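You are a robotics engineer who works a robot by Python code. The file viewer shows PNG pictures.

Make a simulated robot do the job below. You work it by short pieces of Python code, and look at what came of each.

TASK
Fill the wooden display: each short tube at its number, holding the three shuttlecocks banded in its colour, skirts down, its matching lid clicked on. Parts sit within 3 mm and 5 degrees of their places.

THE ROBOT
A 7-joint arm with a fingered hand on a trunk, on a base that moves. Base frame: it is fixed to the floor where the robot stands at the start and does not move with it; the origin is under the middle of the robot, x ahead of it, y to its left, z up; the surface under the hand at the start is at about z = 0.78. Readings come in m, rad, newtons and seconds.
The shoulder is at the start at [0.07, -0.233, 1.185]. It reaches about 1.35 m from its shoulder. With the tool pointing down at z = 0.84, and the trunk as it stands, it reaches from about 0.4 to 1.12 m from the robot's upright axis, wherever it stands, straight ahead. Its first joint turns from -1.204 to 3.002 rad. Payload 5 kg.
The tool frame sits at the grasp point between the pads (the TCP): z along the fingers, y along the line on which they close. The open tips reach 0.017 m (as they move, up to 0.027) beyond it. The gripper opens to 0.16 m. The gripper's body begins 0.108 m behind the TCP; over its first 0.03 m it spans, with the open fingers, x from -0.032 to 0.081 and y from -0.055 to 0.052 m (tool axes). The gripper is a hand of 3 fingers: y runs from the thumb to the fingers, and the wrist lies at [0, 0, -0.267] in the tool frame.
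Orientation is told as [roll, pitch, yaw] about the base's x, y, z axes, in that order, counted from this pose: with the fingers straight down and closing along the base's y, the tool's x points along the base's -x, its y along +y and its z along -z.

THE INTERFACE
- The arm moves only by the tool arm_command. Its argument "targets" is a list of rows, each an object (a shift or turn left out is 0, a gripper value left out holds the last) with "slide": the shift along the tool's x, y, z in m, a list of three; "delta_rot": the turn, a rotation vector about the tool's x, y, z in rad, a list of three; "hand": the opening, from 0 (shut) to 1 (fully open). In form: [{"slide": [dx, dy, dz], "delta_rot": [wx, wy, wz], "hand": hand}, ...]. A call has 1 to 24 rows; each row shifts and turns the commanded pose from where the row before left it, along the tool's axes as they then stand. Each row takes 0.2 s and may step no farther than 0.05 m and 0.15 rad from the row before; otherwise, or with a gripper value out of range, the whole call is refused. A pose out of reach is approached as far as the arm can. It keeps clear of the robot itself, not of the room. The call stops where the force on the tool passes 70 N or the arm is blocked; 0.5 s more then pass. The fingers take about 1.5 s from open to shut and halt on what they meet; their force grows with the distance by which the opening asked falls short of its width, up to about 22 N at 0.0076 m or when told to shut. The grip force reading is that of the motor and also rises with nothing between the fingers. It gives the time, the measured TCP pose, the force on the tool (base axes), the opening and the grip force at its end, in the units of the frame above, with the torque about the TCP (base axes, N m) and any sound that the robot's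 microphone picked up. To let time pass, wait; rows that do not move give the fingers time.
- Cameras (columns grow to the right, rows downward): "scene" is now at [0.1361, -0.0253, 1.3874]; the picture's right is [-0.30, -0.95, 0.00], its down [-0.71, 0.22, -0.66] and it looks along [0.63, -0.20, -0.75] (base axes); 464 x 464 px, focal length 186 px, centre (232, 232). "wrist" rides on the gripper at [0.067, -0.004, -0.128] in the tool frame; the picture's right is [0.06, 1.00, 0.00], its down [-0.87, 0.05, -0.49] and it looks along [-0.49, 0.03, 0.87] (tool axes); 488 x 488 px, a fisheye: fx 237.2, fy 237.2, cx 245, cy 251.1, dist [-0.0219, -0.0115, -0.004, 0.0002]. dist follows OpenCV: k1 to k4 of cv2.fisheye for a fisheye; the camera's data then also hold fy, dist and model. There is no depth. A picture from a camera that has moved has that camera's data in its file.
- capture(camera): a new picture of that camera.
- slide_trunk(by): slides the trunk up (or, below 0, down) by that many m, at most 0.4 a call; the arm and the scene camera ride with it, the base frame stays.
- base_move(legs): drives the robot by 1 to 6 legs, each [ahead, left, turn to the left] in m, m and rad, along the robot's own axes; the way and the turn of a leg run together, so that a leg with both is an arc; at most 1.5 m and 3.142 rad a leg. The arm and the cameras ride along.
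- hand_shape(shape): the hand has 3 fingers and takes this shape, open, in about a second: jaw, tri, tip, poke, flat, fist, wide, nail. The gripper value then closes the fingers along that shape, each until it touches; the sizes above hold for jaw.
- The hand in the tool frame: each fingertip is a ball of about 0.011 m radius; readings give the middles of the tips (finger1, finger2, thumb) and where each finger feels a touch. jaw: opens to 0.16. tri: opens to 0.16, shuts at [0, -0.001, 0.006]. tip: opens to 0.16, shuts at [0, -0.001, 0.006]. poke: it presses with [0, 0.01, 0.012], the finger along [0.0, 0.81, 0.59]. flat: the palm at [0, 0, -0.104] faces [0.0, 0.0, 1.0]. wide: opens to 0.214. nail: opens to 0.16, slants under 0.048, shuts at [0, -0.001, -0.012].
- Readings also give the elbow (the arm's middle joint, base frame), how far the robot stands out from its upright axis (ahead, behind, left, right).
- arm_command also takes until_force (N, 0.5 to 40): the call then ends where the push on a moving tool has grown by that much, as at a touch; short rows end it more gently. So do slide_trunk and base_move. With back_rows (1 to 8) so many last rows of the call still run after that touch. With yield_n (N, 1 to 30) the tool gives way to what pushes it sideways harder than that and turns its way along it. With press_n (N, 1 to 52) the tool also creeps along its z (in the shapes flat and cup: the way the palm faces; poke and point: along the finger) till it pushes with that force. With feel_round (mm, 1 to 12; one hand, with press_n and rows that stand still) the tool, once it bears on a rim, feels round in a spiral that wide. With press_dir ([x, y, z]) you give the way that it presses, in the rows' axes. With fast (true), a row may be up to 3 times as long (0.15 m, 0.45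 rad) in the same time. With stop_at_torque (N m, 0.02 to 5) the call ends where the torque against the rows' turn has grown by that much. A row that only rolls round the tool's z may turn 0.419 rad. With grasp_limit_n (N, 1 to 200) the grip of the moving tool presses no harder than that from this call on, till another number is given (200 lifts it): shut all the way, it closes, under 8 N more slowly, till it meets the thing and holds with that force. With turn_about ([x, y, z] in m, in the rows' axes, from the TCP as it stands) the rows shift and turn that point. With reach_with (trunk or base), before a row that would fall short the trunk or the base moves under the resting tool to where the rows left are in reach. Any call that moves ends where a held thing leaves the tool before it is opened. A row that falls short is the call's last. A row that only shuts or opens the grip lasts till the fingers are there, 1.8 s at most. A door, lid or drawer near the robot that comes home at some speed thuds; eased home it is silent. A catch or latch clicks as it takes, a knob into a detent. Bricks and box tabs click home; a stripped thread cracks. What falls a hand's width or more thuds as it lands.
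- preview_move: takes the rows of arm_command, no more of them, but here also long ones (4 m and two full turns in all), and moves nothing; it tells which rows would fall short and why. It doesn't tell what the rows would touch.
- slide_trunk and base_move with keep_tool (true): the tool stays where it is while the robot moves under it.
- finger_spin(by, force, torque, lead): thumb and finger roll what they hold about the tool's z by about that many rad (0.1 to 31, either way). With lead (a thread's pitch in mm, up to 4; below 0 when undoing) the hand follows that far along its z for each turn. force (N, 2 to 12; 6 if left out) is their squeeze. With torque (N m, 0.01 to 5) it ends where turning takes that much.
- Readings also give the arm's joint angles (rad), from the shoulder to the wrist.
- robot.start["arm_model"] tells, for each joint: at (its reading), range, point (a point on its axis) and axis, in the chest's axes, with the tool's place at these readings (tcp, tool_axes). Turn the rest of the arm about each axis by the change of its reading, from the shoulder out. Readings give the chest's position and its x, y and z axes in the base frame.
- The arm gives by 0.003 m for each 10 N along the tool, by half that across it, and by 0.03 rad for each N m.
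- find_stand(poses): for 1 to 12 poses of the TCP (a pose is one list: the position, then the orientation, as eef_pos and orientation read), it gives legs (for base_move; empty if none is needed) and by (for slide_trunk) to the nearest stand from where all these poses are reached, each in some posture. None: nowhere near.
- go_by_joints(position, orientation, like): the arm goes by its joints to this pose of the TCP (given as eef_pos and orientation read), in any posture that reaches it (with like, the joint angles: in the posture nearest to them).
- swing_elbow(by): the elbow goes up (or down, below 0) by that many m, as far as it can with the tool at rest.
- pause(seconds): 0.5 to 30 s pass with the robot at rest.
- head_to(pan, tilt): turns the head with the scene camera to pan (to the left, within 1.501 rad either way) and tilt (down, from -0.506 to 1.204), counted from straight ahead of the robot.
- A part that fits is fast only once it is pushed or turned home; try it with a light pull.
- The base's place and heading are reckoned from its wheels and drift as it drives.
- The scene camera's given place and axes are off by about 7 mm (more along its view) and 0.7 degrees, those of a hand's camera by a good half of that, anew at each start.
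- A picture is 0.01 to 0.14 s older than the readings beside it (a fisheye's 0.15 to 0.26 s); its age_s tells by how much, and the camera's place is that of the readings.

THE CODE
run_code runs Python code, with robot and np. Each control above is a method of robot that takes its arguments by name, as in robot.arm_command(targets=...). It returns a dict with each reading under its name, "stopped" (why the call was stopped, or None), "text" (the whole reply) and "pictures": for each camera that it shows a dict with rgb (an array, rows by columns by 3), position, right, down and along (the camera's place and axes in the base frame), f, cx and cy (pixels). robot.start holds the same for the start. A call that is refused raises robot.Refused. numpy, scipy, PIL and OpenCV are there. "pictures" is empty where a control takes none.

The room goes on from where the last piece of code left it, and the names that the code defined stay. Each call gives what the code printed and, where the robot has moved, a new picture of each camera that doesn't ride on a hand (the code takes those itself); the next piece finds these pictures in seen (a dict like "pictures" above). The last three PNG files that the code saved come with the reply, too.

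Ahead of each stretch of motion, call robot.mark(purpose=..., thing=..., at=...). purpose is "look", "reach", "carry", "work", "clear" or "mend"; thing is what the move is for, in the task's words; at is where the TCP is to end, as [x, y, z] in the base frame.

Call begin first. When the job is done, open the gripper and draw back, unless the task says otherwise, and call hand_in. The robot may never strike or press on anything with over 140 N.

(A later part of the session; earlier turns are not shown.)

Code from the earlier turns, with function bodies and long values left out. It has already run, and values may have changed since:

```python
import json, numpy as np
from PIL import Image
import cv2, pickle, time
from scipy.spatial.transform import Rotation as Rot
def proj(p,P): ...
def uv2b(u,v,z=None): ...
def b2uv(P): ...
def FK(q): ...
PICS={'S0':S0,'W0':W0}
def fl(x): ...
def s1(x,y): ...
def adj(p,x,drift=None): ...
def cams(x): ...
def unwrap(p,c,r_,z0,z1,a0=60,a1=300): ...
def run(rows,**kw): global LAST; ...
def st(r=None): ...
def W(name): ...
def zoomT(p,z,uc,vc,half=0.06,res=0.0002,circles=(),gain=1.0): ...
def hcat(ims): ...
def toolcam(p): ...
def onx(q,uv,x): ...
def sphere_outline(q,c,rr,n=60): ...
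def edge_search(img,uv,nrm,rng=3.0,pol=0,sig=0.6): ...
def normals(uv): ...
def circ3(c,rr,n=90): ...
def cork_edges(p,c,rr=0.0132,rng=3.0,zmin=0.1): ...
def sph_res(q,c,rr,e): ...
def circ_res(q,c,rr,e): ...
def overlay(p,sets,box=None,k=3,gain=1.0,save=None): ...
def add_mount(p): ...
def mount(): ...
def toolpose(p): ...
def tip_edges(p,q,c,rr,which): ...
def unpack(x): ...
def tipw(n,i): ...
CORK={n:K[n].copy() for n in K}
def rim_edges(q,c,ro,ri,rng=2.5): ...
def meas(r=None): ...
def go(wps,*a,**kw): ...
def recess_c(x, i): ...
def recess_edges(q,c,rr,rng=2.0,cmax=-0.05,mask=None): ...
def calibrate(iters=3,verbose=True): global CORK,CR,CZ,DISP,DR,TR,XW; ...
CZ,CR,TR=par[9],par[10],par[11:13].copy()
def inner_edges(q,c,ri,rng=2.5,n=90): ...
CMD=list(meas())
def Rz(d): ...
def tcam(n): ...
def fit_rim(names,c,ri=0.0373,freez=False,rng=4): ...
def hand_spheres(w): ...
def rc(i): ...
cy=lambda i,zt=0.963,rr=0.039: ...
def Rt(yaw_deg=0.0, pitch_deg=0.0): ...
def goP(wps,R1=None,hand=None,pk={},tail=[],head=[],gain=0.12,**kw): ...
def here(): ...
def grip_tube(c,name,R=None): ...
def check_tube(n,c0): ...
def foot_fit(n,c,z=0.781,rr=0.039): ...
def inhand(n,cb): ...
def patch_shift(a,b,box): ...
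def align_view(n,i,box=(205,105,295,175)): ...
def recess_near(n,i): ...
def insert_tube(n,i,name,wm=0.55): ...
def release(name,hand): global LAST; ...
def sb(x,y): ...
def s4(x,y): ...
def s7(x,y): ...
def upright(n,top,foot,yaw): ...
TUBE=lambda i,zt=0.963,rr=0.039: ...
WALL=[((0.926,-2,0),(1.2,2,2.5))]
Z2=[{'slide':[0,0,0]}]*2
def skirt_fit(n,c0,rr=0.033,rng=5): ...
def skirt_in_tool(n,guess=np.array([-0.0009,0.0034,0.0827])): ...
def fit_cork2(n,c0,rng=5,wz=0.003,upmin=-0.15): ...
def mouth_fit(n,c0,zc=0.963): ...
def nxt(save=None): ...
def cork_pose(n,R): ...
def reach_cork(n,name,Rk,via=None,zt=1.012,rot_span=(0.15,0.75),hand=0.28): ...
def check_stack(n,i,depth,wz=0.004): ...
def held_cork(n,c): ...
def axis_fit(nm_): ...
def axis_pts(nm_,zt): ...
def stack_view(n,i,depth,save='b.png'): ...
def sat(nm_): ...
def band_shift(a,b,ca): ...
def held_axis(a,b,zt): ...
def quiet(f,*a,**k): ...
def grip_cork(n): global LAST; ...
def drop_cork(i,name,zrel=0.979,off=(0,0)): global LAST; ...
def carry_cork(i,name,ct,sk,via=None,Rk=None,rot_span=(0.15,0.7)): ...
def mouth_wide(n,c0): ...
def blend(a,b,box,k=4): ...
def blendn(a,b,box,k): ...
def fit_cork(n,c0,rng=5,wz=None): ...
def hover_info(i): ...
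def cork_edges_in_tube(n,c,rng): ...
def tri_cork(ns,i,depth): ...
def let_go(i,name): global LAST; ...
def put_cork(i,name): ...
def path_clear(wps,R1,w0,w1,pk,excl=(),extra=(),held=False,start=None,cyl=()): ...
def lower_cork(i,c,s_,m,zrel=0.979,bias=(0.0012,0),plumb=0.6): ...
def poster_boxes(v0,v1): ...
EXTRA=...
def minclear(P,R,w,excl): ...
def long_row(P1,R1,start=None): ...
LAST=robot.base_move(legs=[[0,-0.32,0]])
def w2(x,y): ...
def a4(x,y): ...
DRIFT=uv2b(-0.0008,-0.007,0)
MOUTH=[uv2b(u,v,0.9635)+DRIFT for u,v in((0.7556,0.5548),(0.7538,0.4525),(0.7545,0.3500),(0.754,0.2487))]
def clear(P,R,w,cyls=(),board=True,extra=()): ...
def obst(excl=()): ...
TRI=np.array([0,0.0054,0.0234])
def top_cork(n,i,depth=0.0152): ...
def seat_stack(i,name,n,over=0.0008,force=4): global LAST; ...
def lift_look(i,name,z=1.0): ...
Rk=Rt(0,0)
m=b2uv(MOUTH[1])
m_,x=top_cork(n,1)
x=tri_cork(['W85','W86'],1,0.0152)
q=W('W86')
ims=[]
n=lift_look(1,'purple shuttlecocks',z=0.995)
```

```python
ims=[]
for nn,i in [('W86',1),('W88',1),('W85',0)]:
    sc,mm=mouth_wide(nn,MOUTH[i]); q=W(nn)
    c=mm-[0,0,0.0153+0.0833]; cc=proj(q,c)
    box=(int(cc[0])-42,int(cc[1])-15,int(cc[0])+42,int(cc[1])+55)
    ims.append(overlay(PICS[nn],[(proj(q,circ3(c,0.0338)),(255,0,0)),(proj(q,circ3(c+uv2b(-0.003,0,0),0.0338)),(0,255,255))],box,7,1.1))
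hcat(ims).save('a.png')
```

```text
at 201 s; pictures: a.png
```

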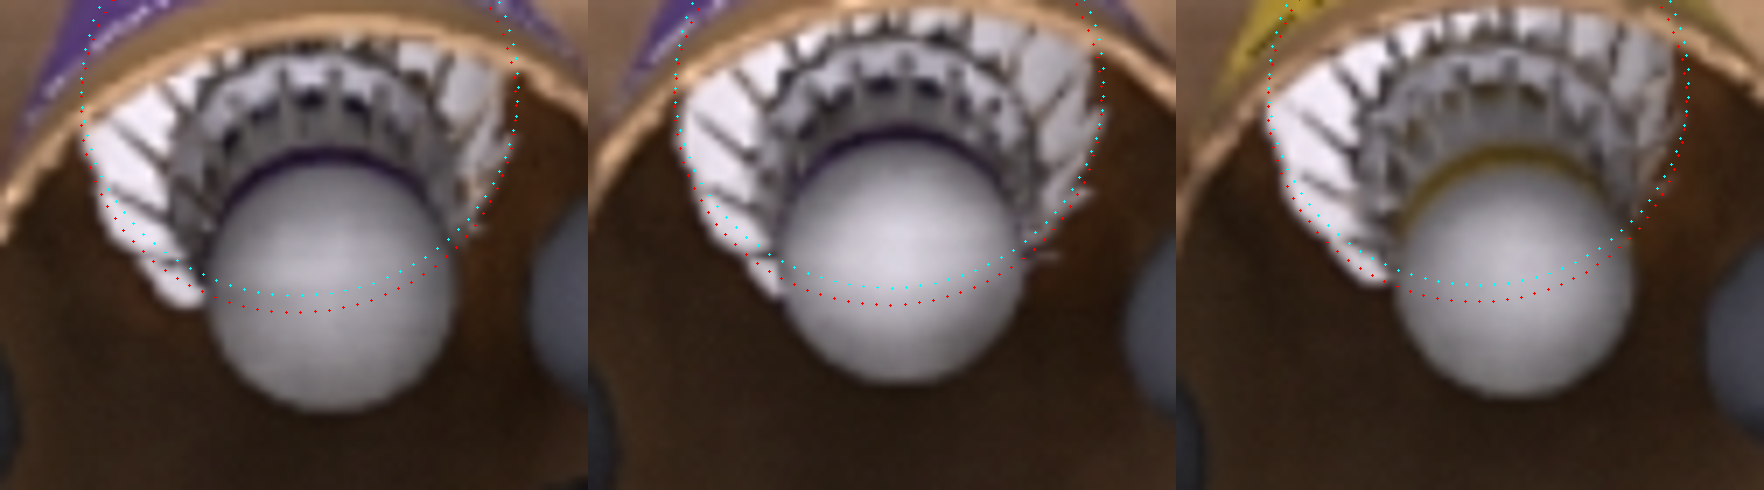

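```python
def seat_stack(i,name,n,over=0.0008,force=4):
    global LAST
    m,x=top_cork(n,i); P,R=toolpose(PICS[n]); Rk=Rt(0,0)
    T=CMD[0]+(m+x-Rk@TRI-P)
    robot.mark(purpose='mend',thing=name,at=fl(T))
    d0=np.r_[(T-CMD[0])[:2],min(0,0.988-CMD[0][2])]
    rows=[{'slide':fl(CMD[1].T@d0/3),'hand':0.0}]*3
    LAST=robot.arm_command(targets=rows,grasp_limit_n=8); CMD[0]=CMD[0]+d0; st()
    if LAST['grip_width']>0.004:
        LAST=robot.arm_command(targets=[{'hand':0.0}]); st()
    print(LAST['fingertips'])
    assert LAST['grip_width']<0.006
    goP([T+[0,0,0.001]],Rk,pk=dict(vmax=0.008,vstart=0.004,vend=0.002,nmin=3),gain=0)
    d=-np.r_[x[:2],0]; d*=1+over/np.linalg.norm(d); dt=CMD[1].T@d
    rows=[{'slide':[0,0,0]}]*2+[{'slide':fl(dt/3)}]*3+[{'slide':[0,0,0]}]*3
    LAST=robot.arm_command(targets=rows,press_n=force); st(); a=nxt()
    Pm,Rm=meas(); CMD[0]=np.r_[(CMD[0]+d)[:2],Pm[2]]; return a
a=seat_stack(1,'purple shuttlecocks','W88',over=0.0015,force=4)
Image.fromarray(PICS[a]['rgb'][120:330,150:360]).resize((840,840),Image.LANCZOS).save('b.png')
n=lift_look(1,'purple shuttlecocks',z=0.995)
```

```text
W88 top cork off (u,v) mm [-4.9 -1.8] 35 res 0.19 mouth [0.7566 0.4466 0.9658]
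t=201.8 uvz [0.7505 0.4393 0.9866] rpy [-0.02  0.17 -0.06] F [-0.6, 0.6, -0.4] w 0.0236 gf 0.1 stopped None
    joints allow a turn about the tool's z of: [1.571, -4.712]
t=202.5 uvz [0.7506 0.4393 0.9866] rpy [-0.02  0.18 -0.05] F [-1.0, -0.3, 0.3] w 0.0032 gf 0.1 stopped None
    mean force: [0.01, -0.19, -0.1] | joints allow a turn about the tool's z of: [1.571, -4.712]
[[0.0153, 0.0098, 0.0073], [-0.0151, 0.0106, 0.0059], [0.0, -0.0153, 0.0038]]
t=203.8 rows 4 at [0.7504 0.4415 0.9756] err [ 0.1  0.3 -1.5] [0.09 0.14 0.03] F [-0.5, 0.7, -0.7] w 0.0 gf 8.7
t=205.6 uvz [0.7563 0.4424 0.971 ] rpy [-0.12  0.23  0.03] F [-0.7, 0.8, 3.9] w 0.0 gf 8.3 stopped None
    mean force: [-1.05, -0.23, 3.73] | touch: [[0.009, 0.0002, 0.0115], -, -] | joints allow a turn about the tool's z of: [1.745, -4.712]
t=206.9 rows 4 at [0.7567 0.4421 0.9938] err [ 0.1 -1.5 -1.2] [-0.02  0.08 -0.06] F [-1.0, 0.4, 0.5] w 0.0452 gf 0.1
W90 top cork off (u,v) mm [-0.8 -0.1] 37 res 0.29 mouth [0.7565 0.4467 0.9675]
at 207 s; pictures: scene, b.png, a.png
```

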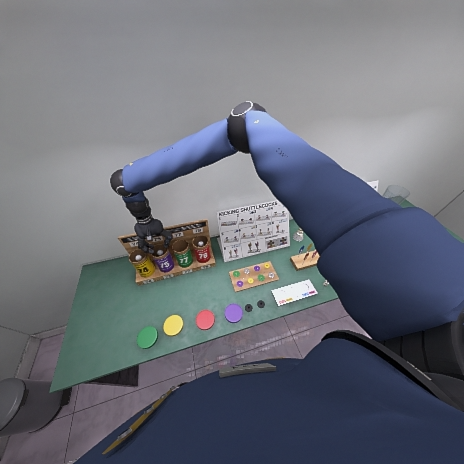

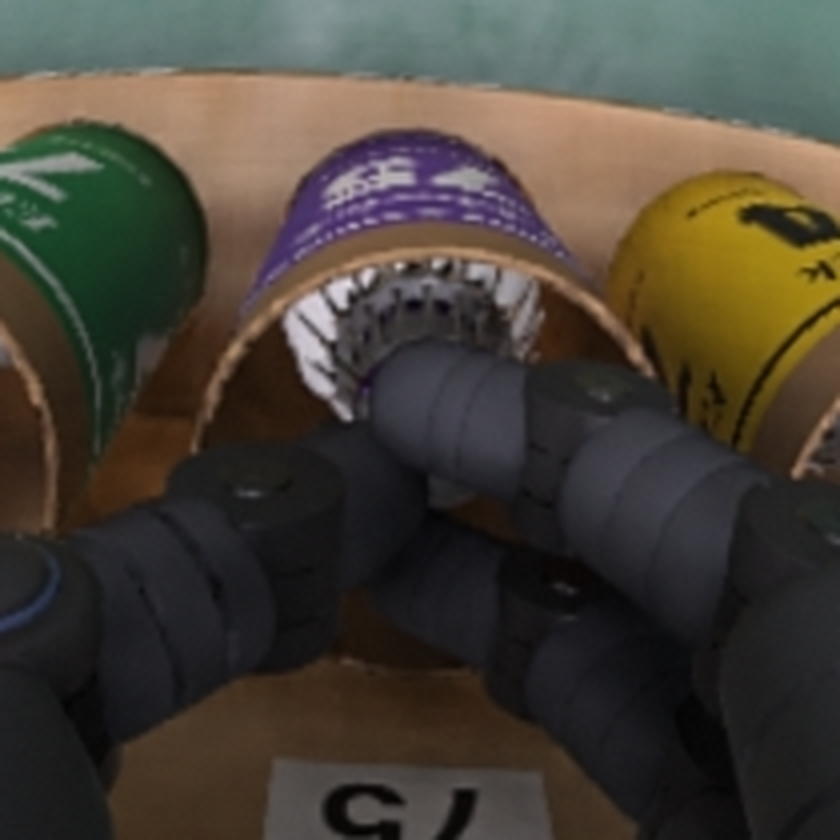

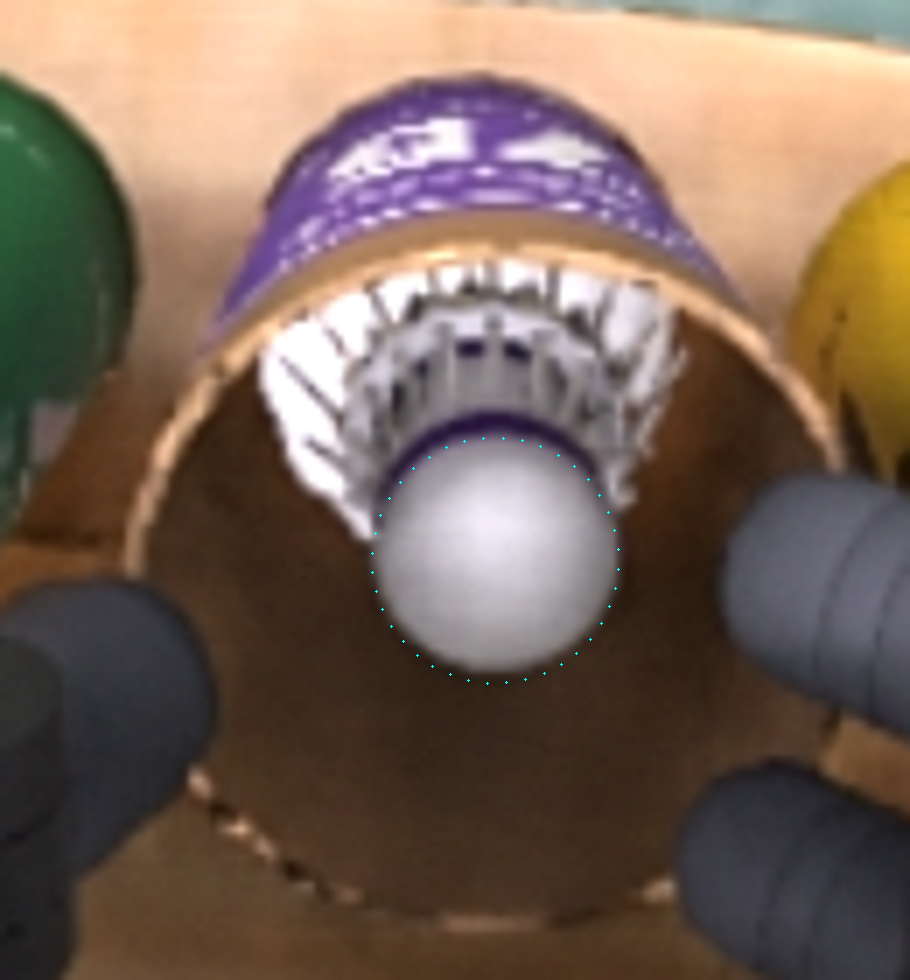

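```python
Rk=Rt(0,0); m=b2uv(MOUTH[3]); print(m)
robot.mark(purpose='mend',thing='red shuttlecocks',at=fl(uv2b(m[0]-0.003,m[1]-0.0054,0.992)))
h=here()
r=go([(h[0],h[1]-0.05,1.003),(m[0]-0.003,m[1]+0.04,1.003),(m[0]-0.003,m[1]-0.0054,0.994)],Rk,hand=0.28,pk=dict(blend=0.03,vmax=0.04,vend=0.008),tail=Z2[:1],gain=0)
time.sleep(0.6); n=nxt(); m_,x=top_cork(n,3)
overlay(PICS[n],[(sphere_outline(W(n),m_-[0,0,0.0152],CR+0.0002,40),(0,255,255))],(170,120,330,290),6,1.4,'a.png')
```

```text
[0.7532 0.2417 0.9635]
t=209.1 rows 9 at [0.7502 0.2351 0.9932] err [-0.  -1.2 -0.8] [ 0.08  0.06 -0.05] F [-0.8, -0.3, 0.4] w 0.0453 gf 0.1
W91 top cork off (u,v) mm [-3.5 -0.5] 37 res 0.30 mouth [0.7523 0.2423 0.9659]
at 209 s; pictures: scene, a.png
```

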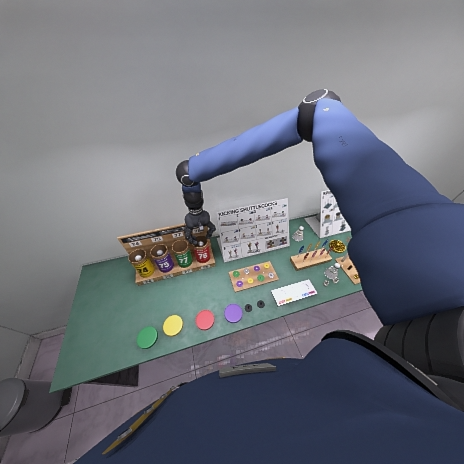

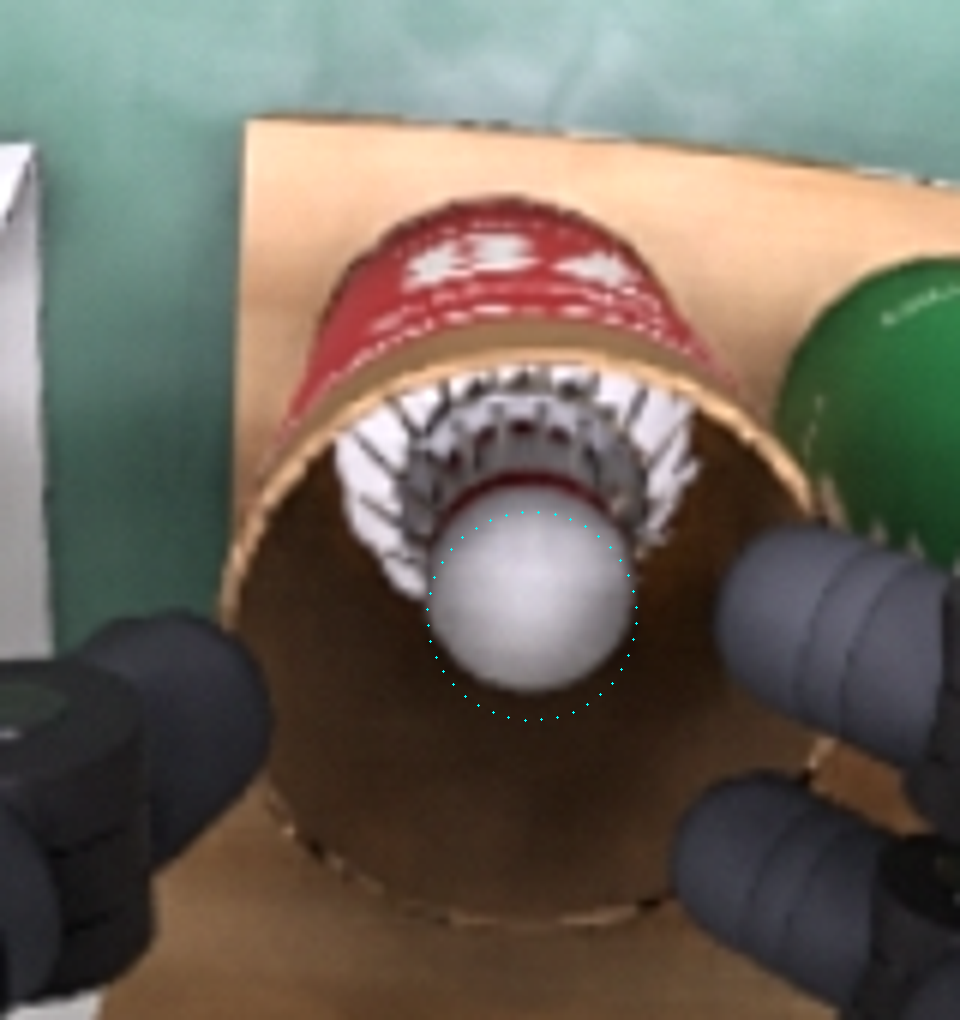

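```python
a=seat_stack(3,'red shuttlecocks','W91',over=0.002,force=4)
n=lift_look(3,'red shuttlecocks',z=1.0)
```

```text
W91 top cork off (u,v) mm [-3.5 -0.5] 37 res 0.30 mouth [0.7523 0.2423 0.9659]
t=210.2 uvz [0.7494 0.237  0.9872] rpy [0.   0.14 0.07] F [0.5, 0.0, -0.3] w 0.0236 gf 0.0 stopped None
    joints allow a turn about the tool's z of: [1.745, -4.538]
t=210.9 uvz [0.7495 0.2369 0.9874] rpy [0.01 0.13 0.07] F [0.4, 0.0, 0.3] w 0.002 gf 0.0 stopped None
    mean force: [-0.19, -0.05, 0.22] | joints allow a turn about the tool's z of: [1.745, -4.538]
[[0.0144, 0.01, 0.0059], [-0.0147, 0.0106, 0.0064], [-0.0002, -0.0146, 0.0053]]
t=212.0 rows 4 at [0.7499 0.2364 0.974 ] err [ 1.  -1.2 -1.9] [-0.01  0.19 -0.1 ] F [-0.4, 0.2, -0.7] w 0.0 gf 7.9
t=213.7 uvz [0.7553 0.2373 0.9693] rpy [-0.04  0.14  0.04] F [-1.1, 0.0, 4.0] w 0.0 gf 7.8 stopped None
    mean force: [-1.37, 0.03, 4.94] | joints allow a turn about the tool's z of: [1.745, -4.363]
t=215.2 rows 5 at [0.7551 0.2371 0.9989] err [ 0.7 -1.2 -1.1] [-0.04  0.12  0.05] F [0.1, 0.4, -0.2] w 0.0453 gf 0.0
W93 top cork off (u,v) mm [-2.   3.3] 37 res 0.29 mouth [0.7543 0.2438 0.9655]
at 215 s; pictures: scene, a.png
```

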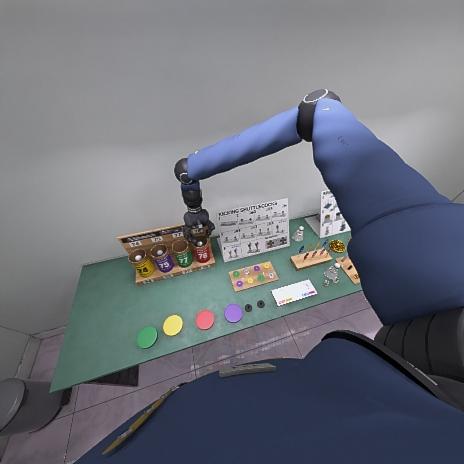

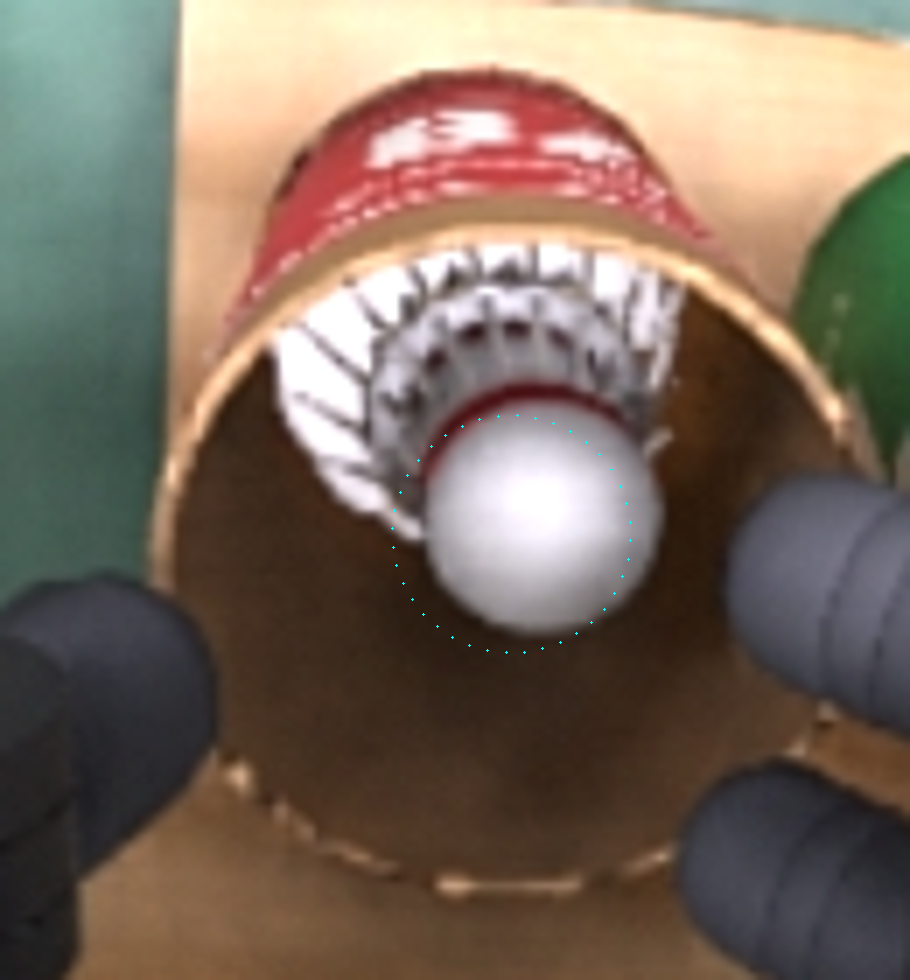

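```python
print(PICS['W92'].keys())
ims=[]
for nn in ['W83','W89','W92']:
    ims.append(Image.fromarray(np.clip(PICS[nn]['rgb'][150:300,180:330].astype(float)*1.8,0,255).astype(np.uint8)).resize((600,600),Image.LANCZOS))
hcat(ims).save('a.png')
for nn in ['W83','W89','W92']:
    for k in PICS[nn]:
        if k not in('rgb',): print(nn,k,PICS[nn][k] if np.size(PICS[nn][k])<12 else '..')
    break
```

```text
dict_keys(['position', 'right', 'down', 'along', 'f', 'cx', 'cy', 'fy', 'dist', 'model', 'age_s', 'rgb', 'tcp', 'ori', 'tips'])
W83 position [0.8604 0.1431 1.0969]
W83 right [0.4215 0.9068 0.0084]
W83 down [ 0.7875 -0.3706  0.4924]
W83 along [ 0.4496 -0.2009 -0.8703]
W83 f 237.2
W83 cx 245.0
W83 cy 251.1
W83 fy 237.2
W83 dist [-0.0219 -0.0115 -0.004   0.0002]
W83 model fisheye
W83 age_s 0.156
W83 tcp [0.9216 0.1172 0.9697]
W83 ori [ 0.006 -0.001 -0.495]
W83 tips [[ 0.014   0.006   0.0053]
 [-0.0149  0.0054  0.0064]
 [-0.0009 -0.0086  0.0042]]
at 215 s; pictures: a.png
```

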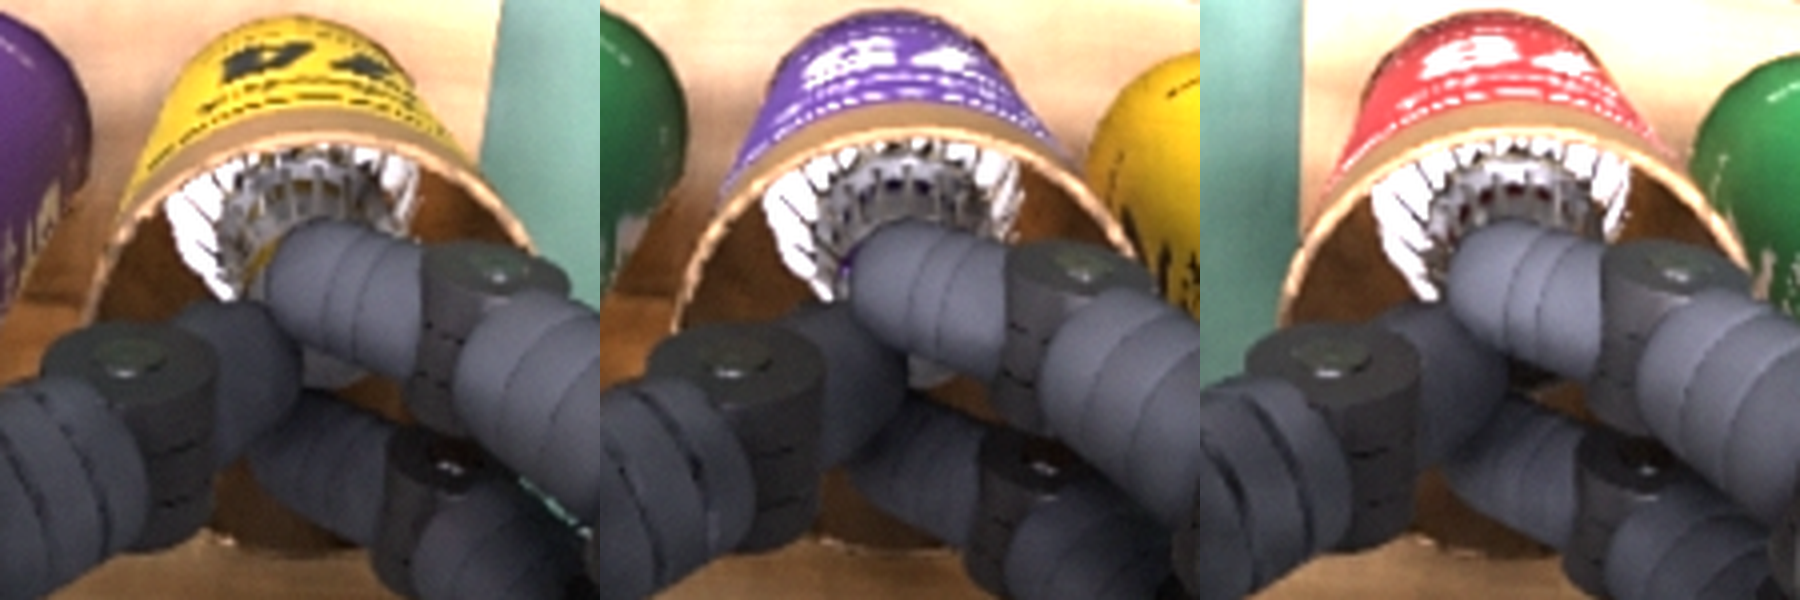

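```python
TRI=np.array([0,0.00365,0.0224])
def seat_stack(i,name,n,over=0.0008,force=3):
    global LAST
    m,x=top_cork(n,i); P,R=toolpose(PICS[n]); Rk=Rt(0,0)
    T=CMD[0]+(m+x-Rk@TRI-P)
    robot.mark(purpose='mend',thing=name,at=fl(T))
    d0=np.r_[(T-CMD[0])[:2],min(0,0.984-CMD[0][2])]
    rows=[{'slide':fl(CMD[1].T@d0/4),'hand':0.018}]*4
    LAST=robot.arm_command(targets=rows,grasp_limit_n=10); CMD[0]=CMD[0]+d0; st()
    assert LAST['grip_width']<0.02
    goP([T+[0,0,0.001]],Rk,pk=dict(vmax=0.005,vstart=0.003,vend=0.002,nmin=3),gain=0)
    print(LAST['fingertips'])
    d=-np.r_[x[:2],0]; d*=1+over/np.linalg.norm(d); dt=CMD[1].T@d
    rows=[{'slide':[0,0,0]}]*2+[{'slide':fl(dt/3)}]*3+[{'slide':[0,0,0]}]*3
    LAST=robot.arm_command(targets=rows,press_n=force); st(); print(LAST['fingertips']); a=nxt()
    Pm,Rm=meas(); CMD[0]=np.r_[(CMD[0]+d)[:2],Pm[2]]; return a
def lift_look(i,name,z=1.0):
    global LAST
    robot.mark(purpose='clear',thing=name,at=fl(np.r_[CMD[0][:2],z]))
    dz=z-CMD[0][2]
    rows=[{'slide':[0,0,-0.003]},{'slide':[0,0,-0.005]},{'slide':[0,0,-(dz-0.008)/3]}]+[{'slide':[0,0,-(dz-0.008)/3],'hand':0.28}]*2+[{'slide':[0,0,0]}]
    LAST=robot.arm_command(targets=rows); CMD[0]=CMD[0]+CMD[1]@[0,0,-dz]; st()
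    time.sleep(0.6); n=nxt(); m,x=top_cork(n,i)
    overlay(PICS[n],[(sphere_outline(W(n),m-[0,0,0.0152],CR+0.0002,40),(0,255,255))],(185,140,315,280),7,1.4,'a.png'); return n
a=seat_stack(3,'red shuttlecocks','W93',over=0.0012,force=3)
Image.fromarray(np.clip(PICS[a]['rgb'][150:300,180:330].astype(float)*1.8,0,255).astype(np.uint8)).resize((600,600),Image.LANCZOS).save('b.png')
n=lift_look(3,'red shuttlecocks',z=1.0)
```

```text
W93 top cork off (u,v) mm [-2.   3.3] 37 res 0.29 mouth [0.7543 0.2438 0.9655]
t=216.5 uvz [0.7522 0.2443 0.9846] rpy [0.   0.14 0.03] F [0.3, -0.6, -0.3] w 0.0184 gf 0.0 stopped None
    joints allow a turn about the tool's z of: [1.745, -4.538]
t=218.0 rows 4 at [0.7498 0.2434 0.9725] err [-1.8 -1.1 -2.2] [0.12 0.14 0.09] F [0.0, 0.2, 0.3] w 0.0 gf 10.0
[[0.0148, 0.0044, 0.005], [-0.0151, 0.004, 0.005], [0.0, -0.0075, 0.0035]]
t=219.7 uvz [0.7555 0.2399 0.9701] rpy [-0.05  0.13 -0.06] F [0.2, 0.4, 3.0] w 0.0 gf 10.1 stopped None
    mean force: [-0.41, 0.01, 2.81] | joints allow a turn about the tool's z of: [1.745, -4.538]
[[0.0148, 0.0044, 0.005], [-0.0151, 0.004, 0.005], [0.0, -0.0075, 0.0035]]
t=221.3 uvz [0.7535 0.2408 0.9992] rpy [0.05 0.15 0.02] F [0.3, 0.6, 0.2] w 0.0428 gf 0.0 stopped None
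    joints allow a turn about the tool's z of: [1.745, -4.538]
W95 top cork off (u,v) mm [-1.7  1.7] 37 res 0.33 mouth [0.7535 0.2446 0.965 ]
at 221 s; pictures: scene, b.png, a.png
```

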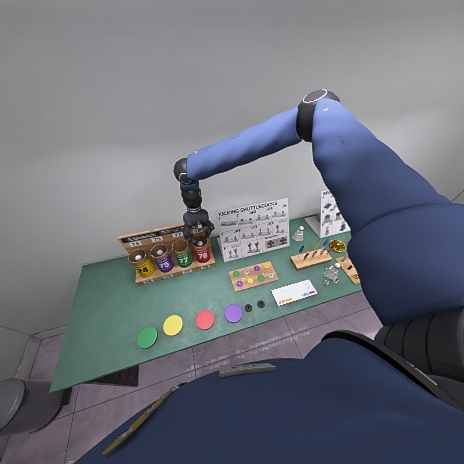

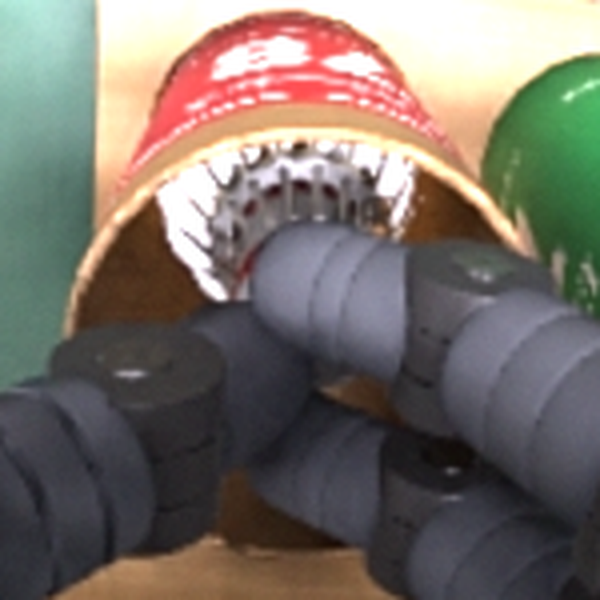

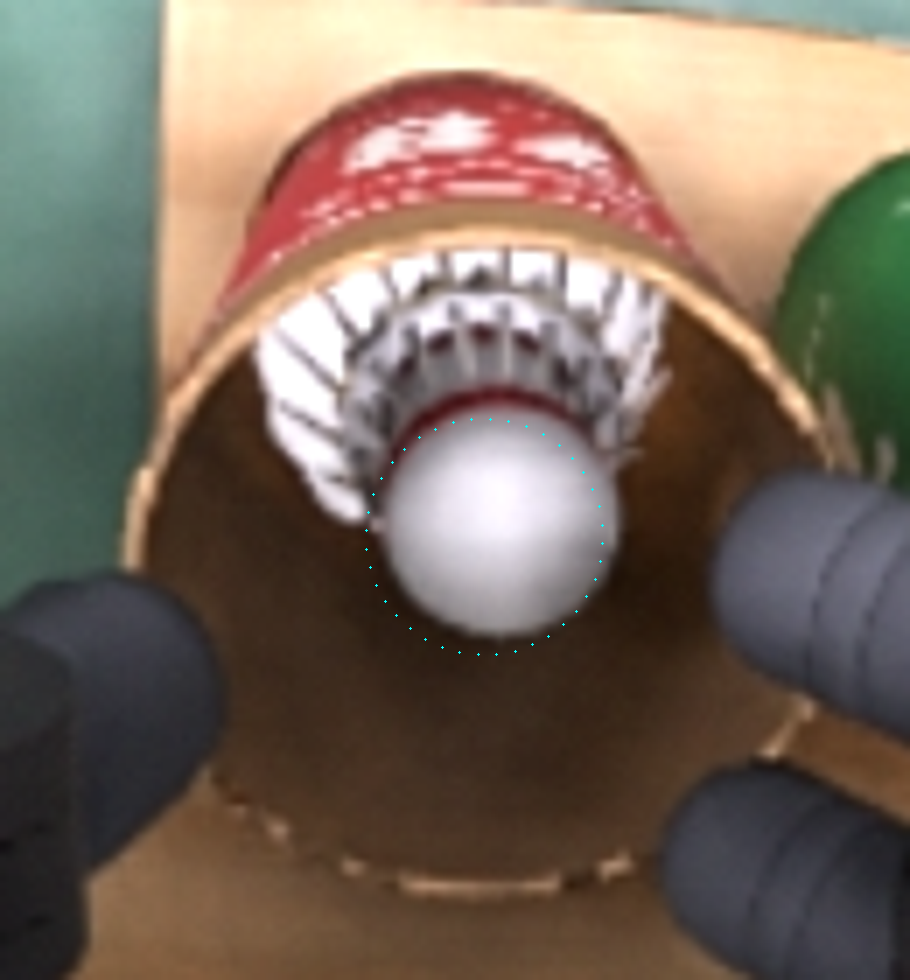

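```python
print(b2uv(CORK['G2']),b2uv(CORK['G3']))
for yaw in (20,25,30,35,40,45,50):
    Rk=Rt(yaw,0); G=cork_pose('G2',Rk); c=clear(G,Rk,0.045,obst(['G2']),True,list(WALL)+list(EXTRA)); print(yaw,c.min(),c.argmin())
Rk=Rt(35,0); g=b2uv(cork_pose('G2',Rk)); h=here()
pk=dict(blend=[0.05,0.1,0.05],rot_span=(0.2,0.75),vend=0.006)
wp=[(h[0]-0.02,h[1]-0.06,1.015),(0.725,g[1]+0.03,1.02),(g[0],g[1],0.955),tuple(g)]
rows=path_clear(wp,Rk,0.045,0.045,pk,['G2'],EXTRA)
print(robot.preview_move(targets=rows)['text'])
s=seen['scene']; Image.fromarray(s['rgb'][170:320,260:410]).resize((1050,1050),Image.LANCZOS).save('a.png')
```

```text
[ 0.7515 -0.3742  0.8663] [ 0.463  -0.416   0.8663]
20 10.1 14
25 13.1 13
30 15.4 13
35 18.5 13
40 21.6 12
45 24.6 12
50 28.1 12
20 [(24.4, 3), (30.1, 3), (40.1, 3), (51.4, 19), (53.8, 19), (56.7, 19), (59.6, 19), (58.5, 19), (57.5, 19), (56.6, 19), (55.7, 19), (54.6, 19), (62.1, 19), (62.4, 18), (44.3, 16), (33.3, 15), (25.8, 14), (21.8, 13), (19.7, 13), (18.5, 13)]
every row is in reach
fingertips at the last pose, as now bent (base frame): [[0.462, -0.659, 0.858], [0.492, -0.656, 0.858], [0.484, -0.724, 0.86]]
at 221 s; pictures: scene, a.png
```

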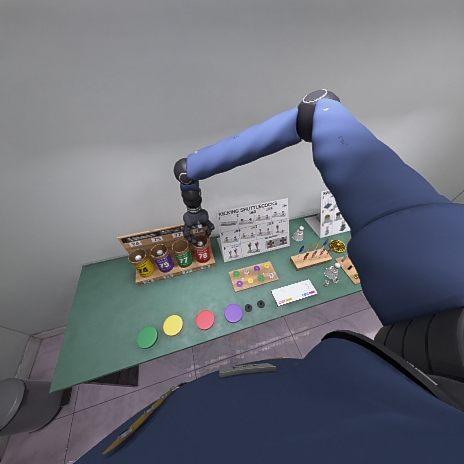

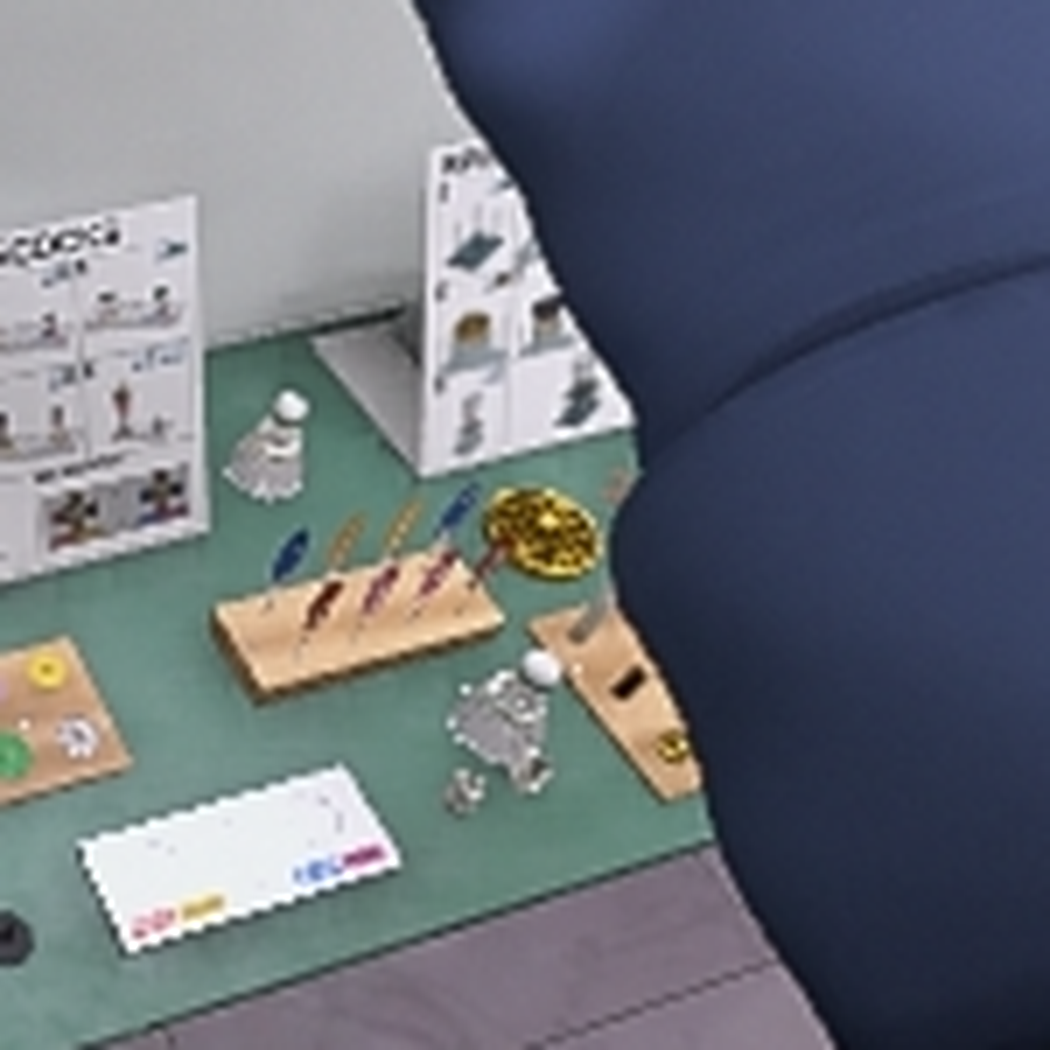

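```python
robot.mark(purpose='reach',thing='green shuttlecock',at=fl(uv2b(*g)))
r=go(wp,Rk,hand=0.28,pk=pk,tail=Z2[:1])
time.sleep(0.5); n=nxt(); c,e=fit_cork(n,CORK['G2'],wz=0.0007); P,R=toolpose(PICS[n]); print(R.T@(c-P)*1000)
Image.fromarray(PICS[n]['rgb']).resize((976,976),Image.LANCZOS).save('a.png')
```

```text
t=226.2 rows 20 at [ 0.7509 -0.3786  0.869 ] err [-1.7 -1.9  1.8] [ 0.17 -0.02 -0.14] F [0.4, -0.3, 1.0] w 0.0436 gf 0.0
cork W96 [ 0.7528 -0.3763  0.8663] 39 med res 0.10
[-2.7792  0.8199  2.6745]
at 226 s; pictures: scene, a.png
```

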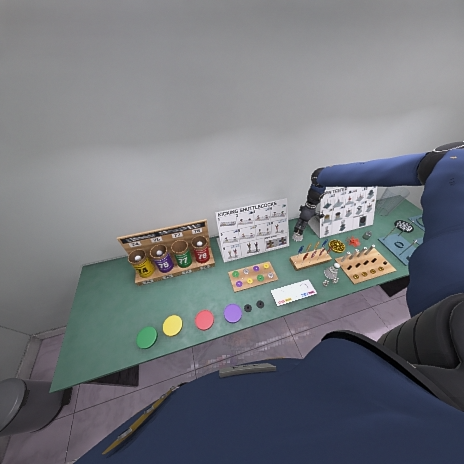

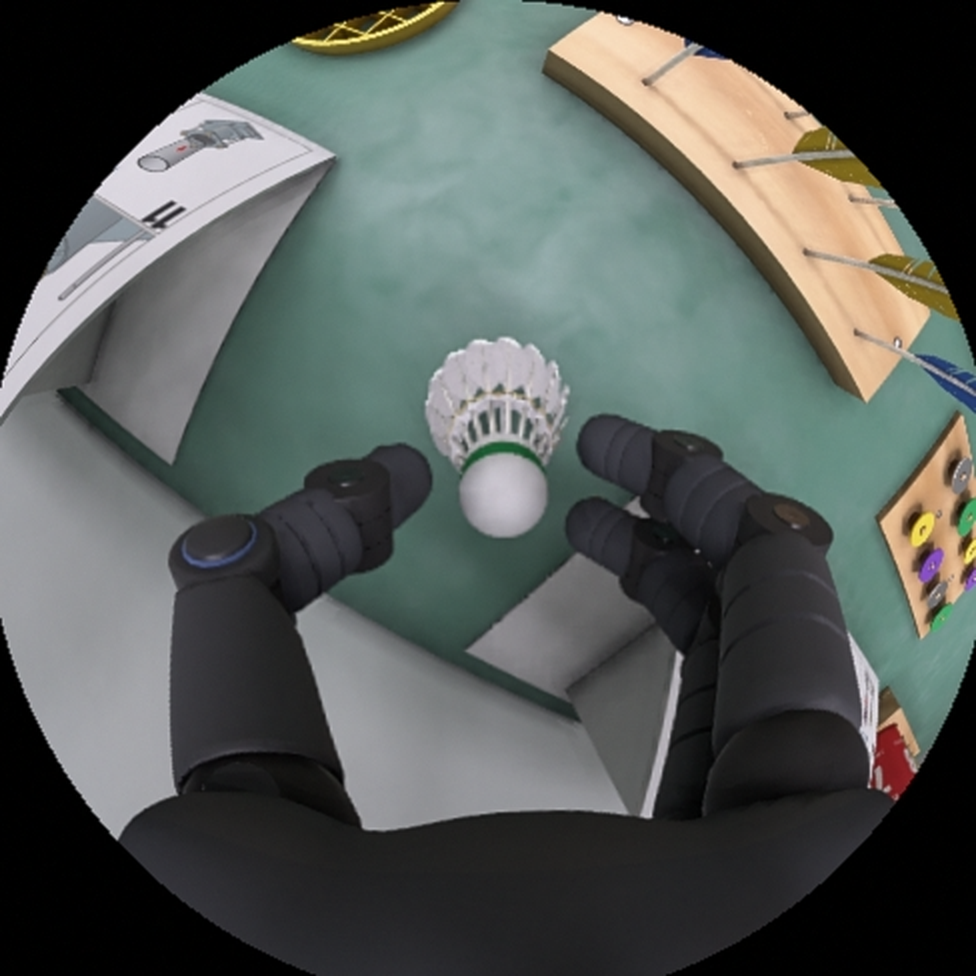

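```python
CORK['G2']=c.copy()
ct,sk=grip_cork('G2')
Rk0=Rt(0,0); ax=np.r_[(0.35*ct+0.65*sk)[:2],0]; hu=b2uv(np.r_[MOUTH[2][:2],1.062]-Rk0@ax); h=here()
wp=[(h[0]-0.003,h[1],0.93),(0.715,h[1]+0.01,1.085),(0.715,0.1,1.09),(hu[0],hu[1],1.088),tuple(hu)]
pk=dict(blend=[0.03,0.07,0.08,0.024],vend=0.008,rot_span=(0.25,0.7))
rows=path_clear(wp,Rk0,0.02,0.02,pk,[],EXTRA); print(robot.preview_move(targets=rows[:24])['text'])
# clearance of the skirt
P,R=CMD; out=[]
for row in rows:
    P=P+R@np.array(row['slide']); R=R@Rot.from_rotvec(row['delta_rot']).as_matrix(); s=b2uv(P+R@sk-DRIFT); out.append(np.round(s,3))
print(np.array(out))
```

```text
W97 cork in tool [-2.7775  0.8366  2.6745] 39
t=227.7 uvz [ 0.7537 -0.3771  0.8659] rpy [ 0.21 -0.11 34.86] F [-0.6, -0.5, 0.0] w 0.0172 gf 2.1 stopped None
    touch: [[0.0093, 0.0122, 0.0061], [-0.0079, 0.0119, 0.0072], [0.0017, -0.0135, 0.0052]] | joints allow a turn about the tool's z of: [3.491, -2.793]
held: cork [-0.7145  1.0936  2.6707] skirt [ 0.3714  0.5871 85.9646] 0.9969989995543017
23 [(26.9, 14), (35.5, 15), (53.8, 17), (75.1, 19), (97.5, 21), (107.1, 22), (102.2, 22), (103.6, 22), (105.1, 22), (106.6, 22), (106.1, 22), (105.0, 23), (103.8, 23), (102.3, 23), (91.5, 5), (70.3, 5), (62.1, 5), (55.3, 5), (48.7, 5), (44.3, 5), (38.2, 5), (32.8, 5), (31.0, 5)]
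every row is in reach
fingertips at the last pose, as now bent (base frame): [[0.821, -0.035, 1.053], [0.847, -0.05, 1.053], [0.814, -0.079, 1.055]]
[[ 0.755 -0.37   0.8  ]
 [ 0.753 -0.37   0.831]
 [ 0.745 -0.368  0.877]
 [ 0.733 -0.365  0.923]
 [ 0.723 -0.355  0.968]
 [ 0.716 -0.319  0.996]
 [ 0.715 -0.272  1.   ]
 [ 0.715 -0.224  1.   ]
 [ 0.715 -0.177  1.001]
 [ 0.715 -0.13   1.001]
 [ 0.715 -0.082  1.002]
 [ 0.715 -0.035  1.003]
 [ 0.715  0.012  1.003]
 [ 0.716  0.06   1.003]
 [ 0.719  0.107  1.004]
 [ 0.723  0.154  1.004]
 [ 0.73   0.201  1.003]
 [ 0.738  0.248  1.003]
 [ 0.745  0.295  1.002]
 [ 0.75   0.326  1.002]
 [ 0.753  0.345  0.995]
 [ 0.754  0.349  0.984]
 [ 0.754  0.35   0.976]]
at 228 s; pictures: scene, c.png
```

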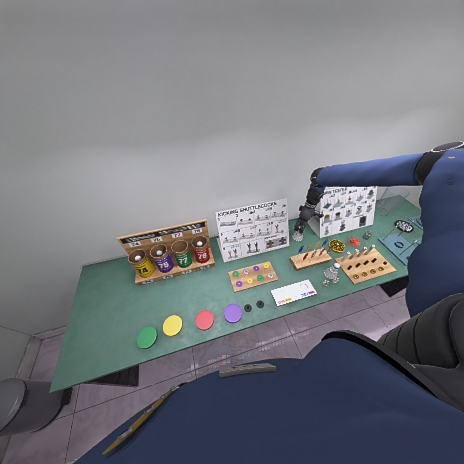

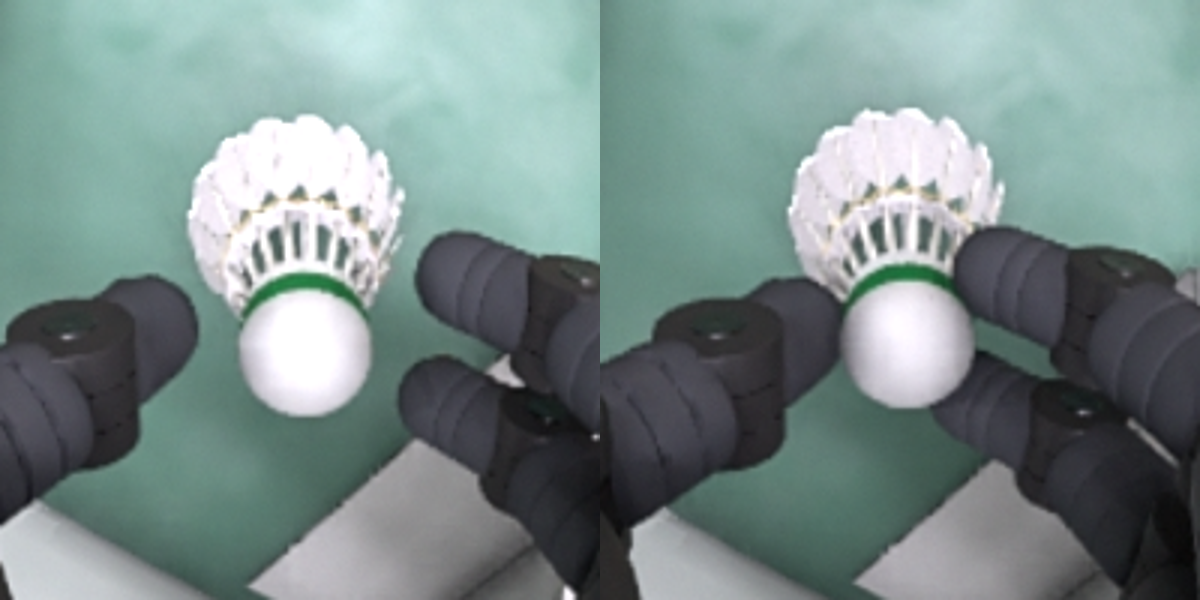

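```python
robot.mark(purpose='carry',thing='green shuttlecock',at=fl(np.r_[uv2b(*hu)[:2],0.979]))
r=go(wp,Rk0,pk=pk,tail=Z2,gain=0.08)
time.sleep(0.3)
a,c,s_,m=hover_info(2)
```

```text
t=233.7 rows 23 at [0.7541 0.3427 1.064 ] err [0.4 0.5 2. ] [ 0.15 -0.36 -0.04] F [-0.6, -0.6, 0.8] w 0.0172 gf 2.7
    mean force: [0.06, 0.2, 0.24] | touch: [[0.0089, 0.0118, 0.0074], [-0.0079, 0.012, 0.0059], [0.0011, -0.012, 0.0051]]
W99 cork-mouth [ 0.1183 -0.5598] skirt-mouth [-0.7216 -0.2298] cc 0.99 mouth [0.7552 0.3451 0.965 ] 83
at 234 s; pictures: scene, a.png
```

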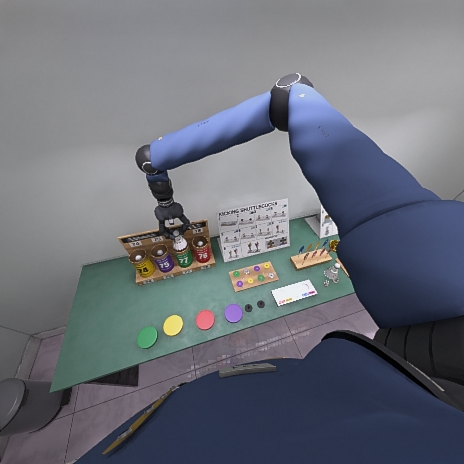

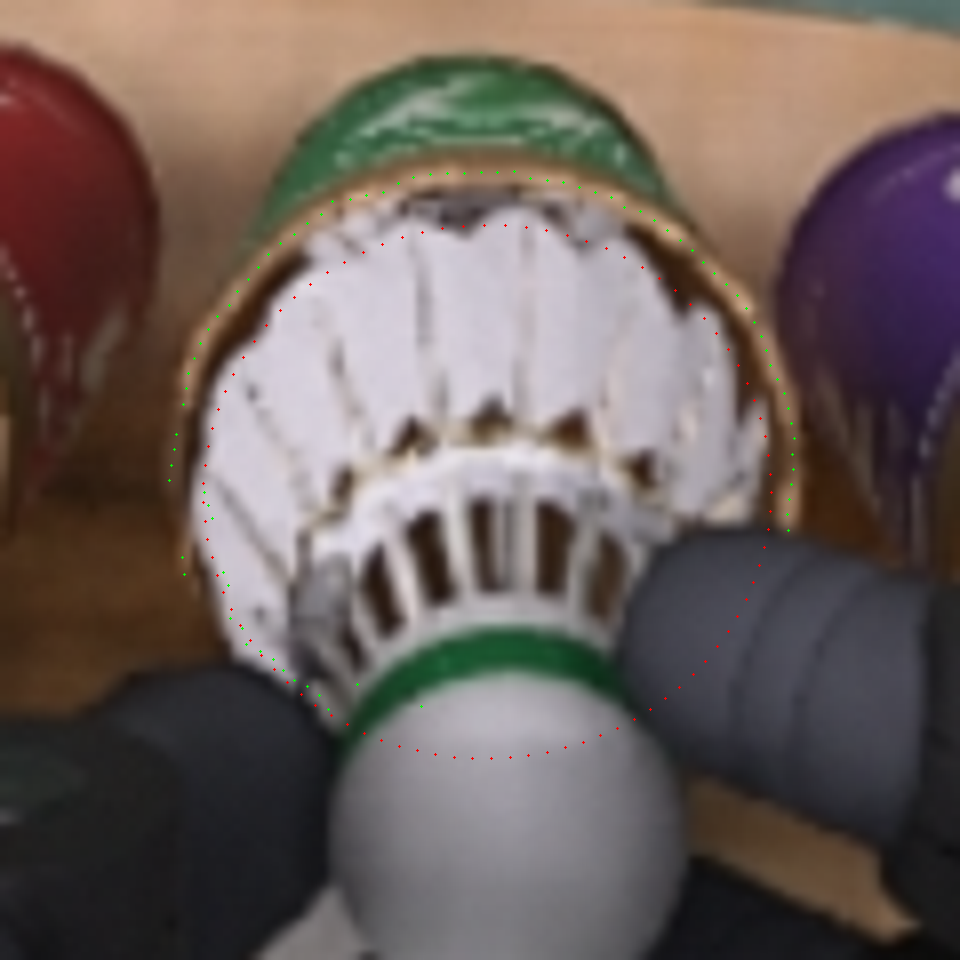

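```python
b=lower_cork(2,c,s_,m,bias=(0.0012,0))
c2=let_go(2,'green shuttlecock')
```

```text
shift [1.2497 0.4938 0.    ]
t=236.0 rows 9 at [0.7543 0.3422 0.9777] err [-0.6 -0.5 -1.3] [ 0.08 -0.16  0.01] F [0.2, 0.6, 0.0] w 0.0172 gf 2.6
    touch: [[0.0091, 0.0119, 0.0062], [-0.0078, 0.0117, 0.0063], [0.0007, -0.0122, 0.0051]]
W100 rim moved by [-0.6 -0.4] 46
t=237.0 uvz [0.7544 0.3421 0.978 ] rpy [ 0.05 -0.5  -0.01] F [1.3, -0.6, 0.7] w 0.0277 gf 0.0 stopped None
    mean force: [-0.11, 0.06, 0.12] | joints allow a turn about the tool's z of: [1.745, -4.538]
W102
top cork off (u,v) mm at depth 0.0476 [-2.9  0.5] 31 res 0.10
at 237 s; pictures: scene, a.png, b.png
```

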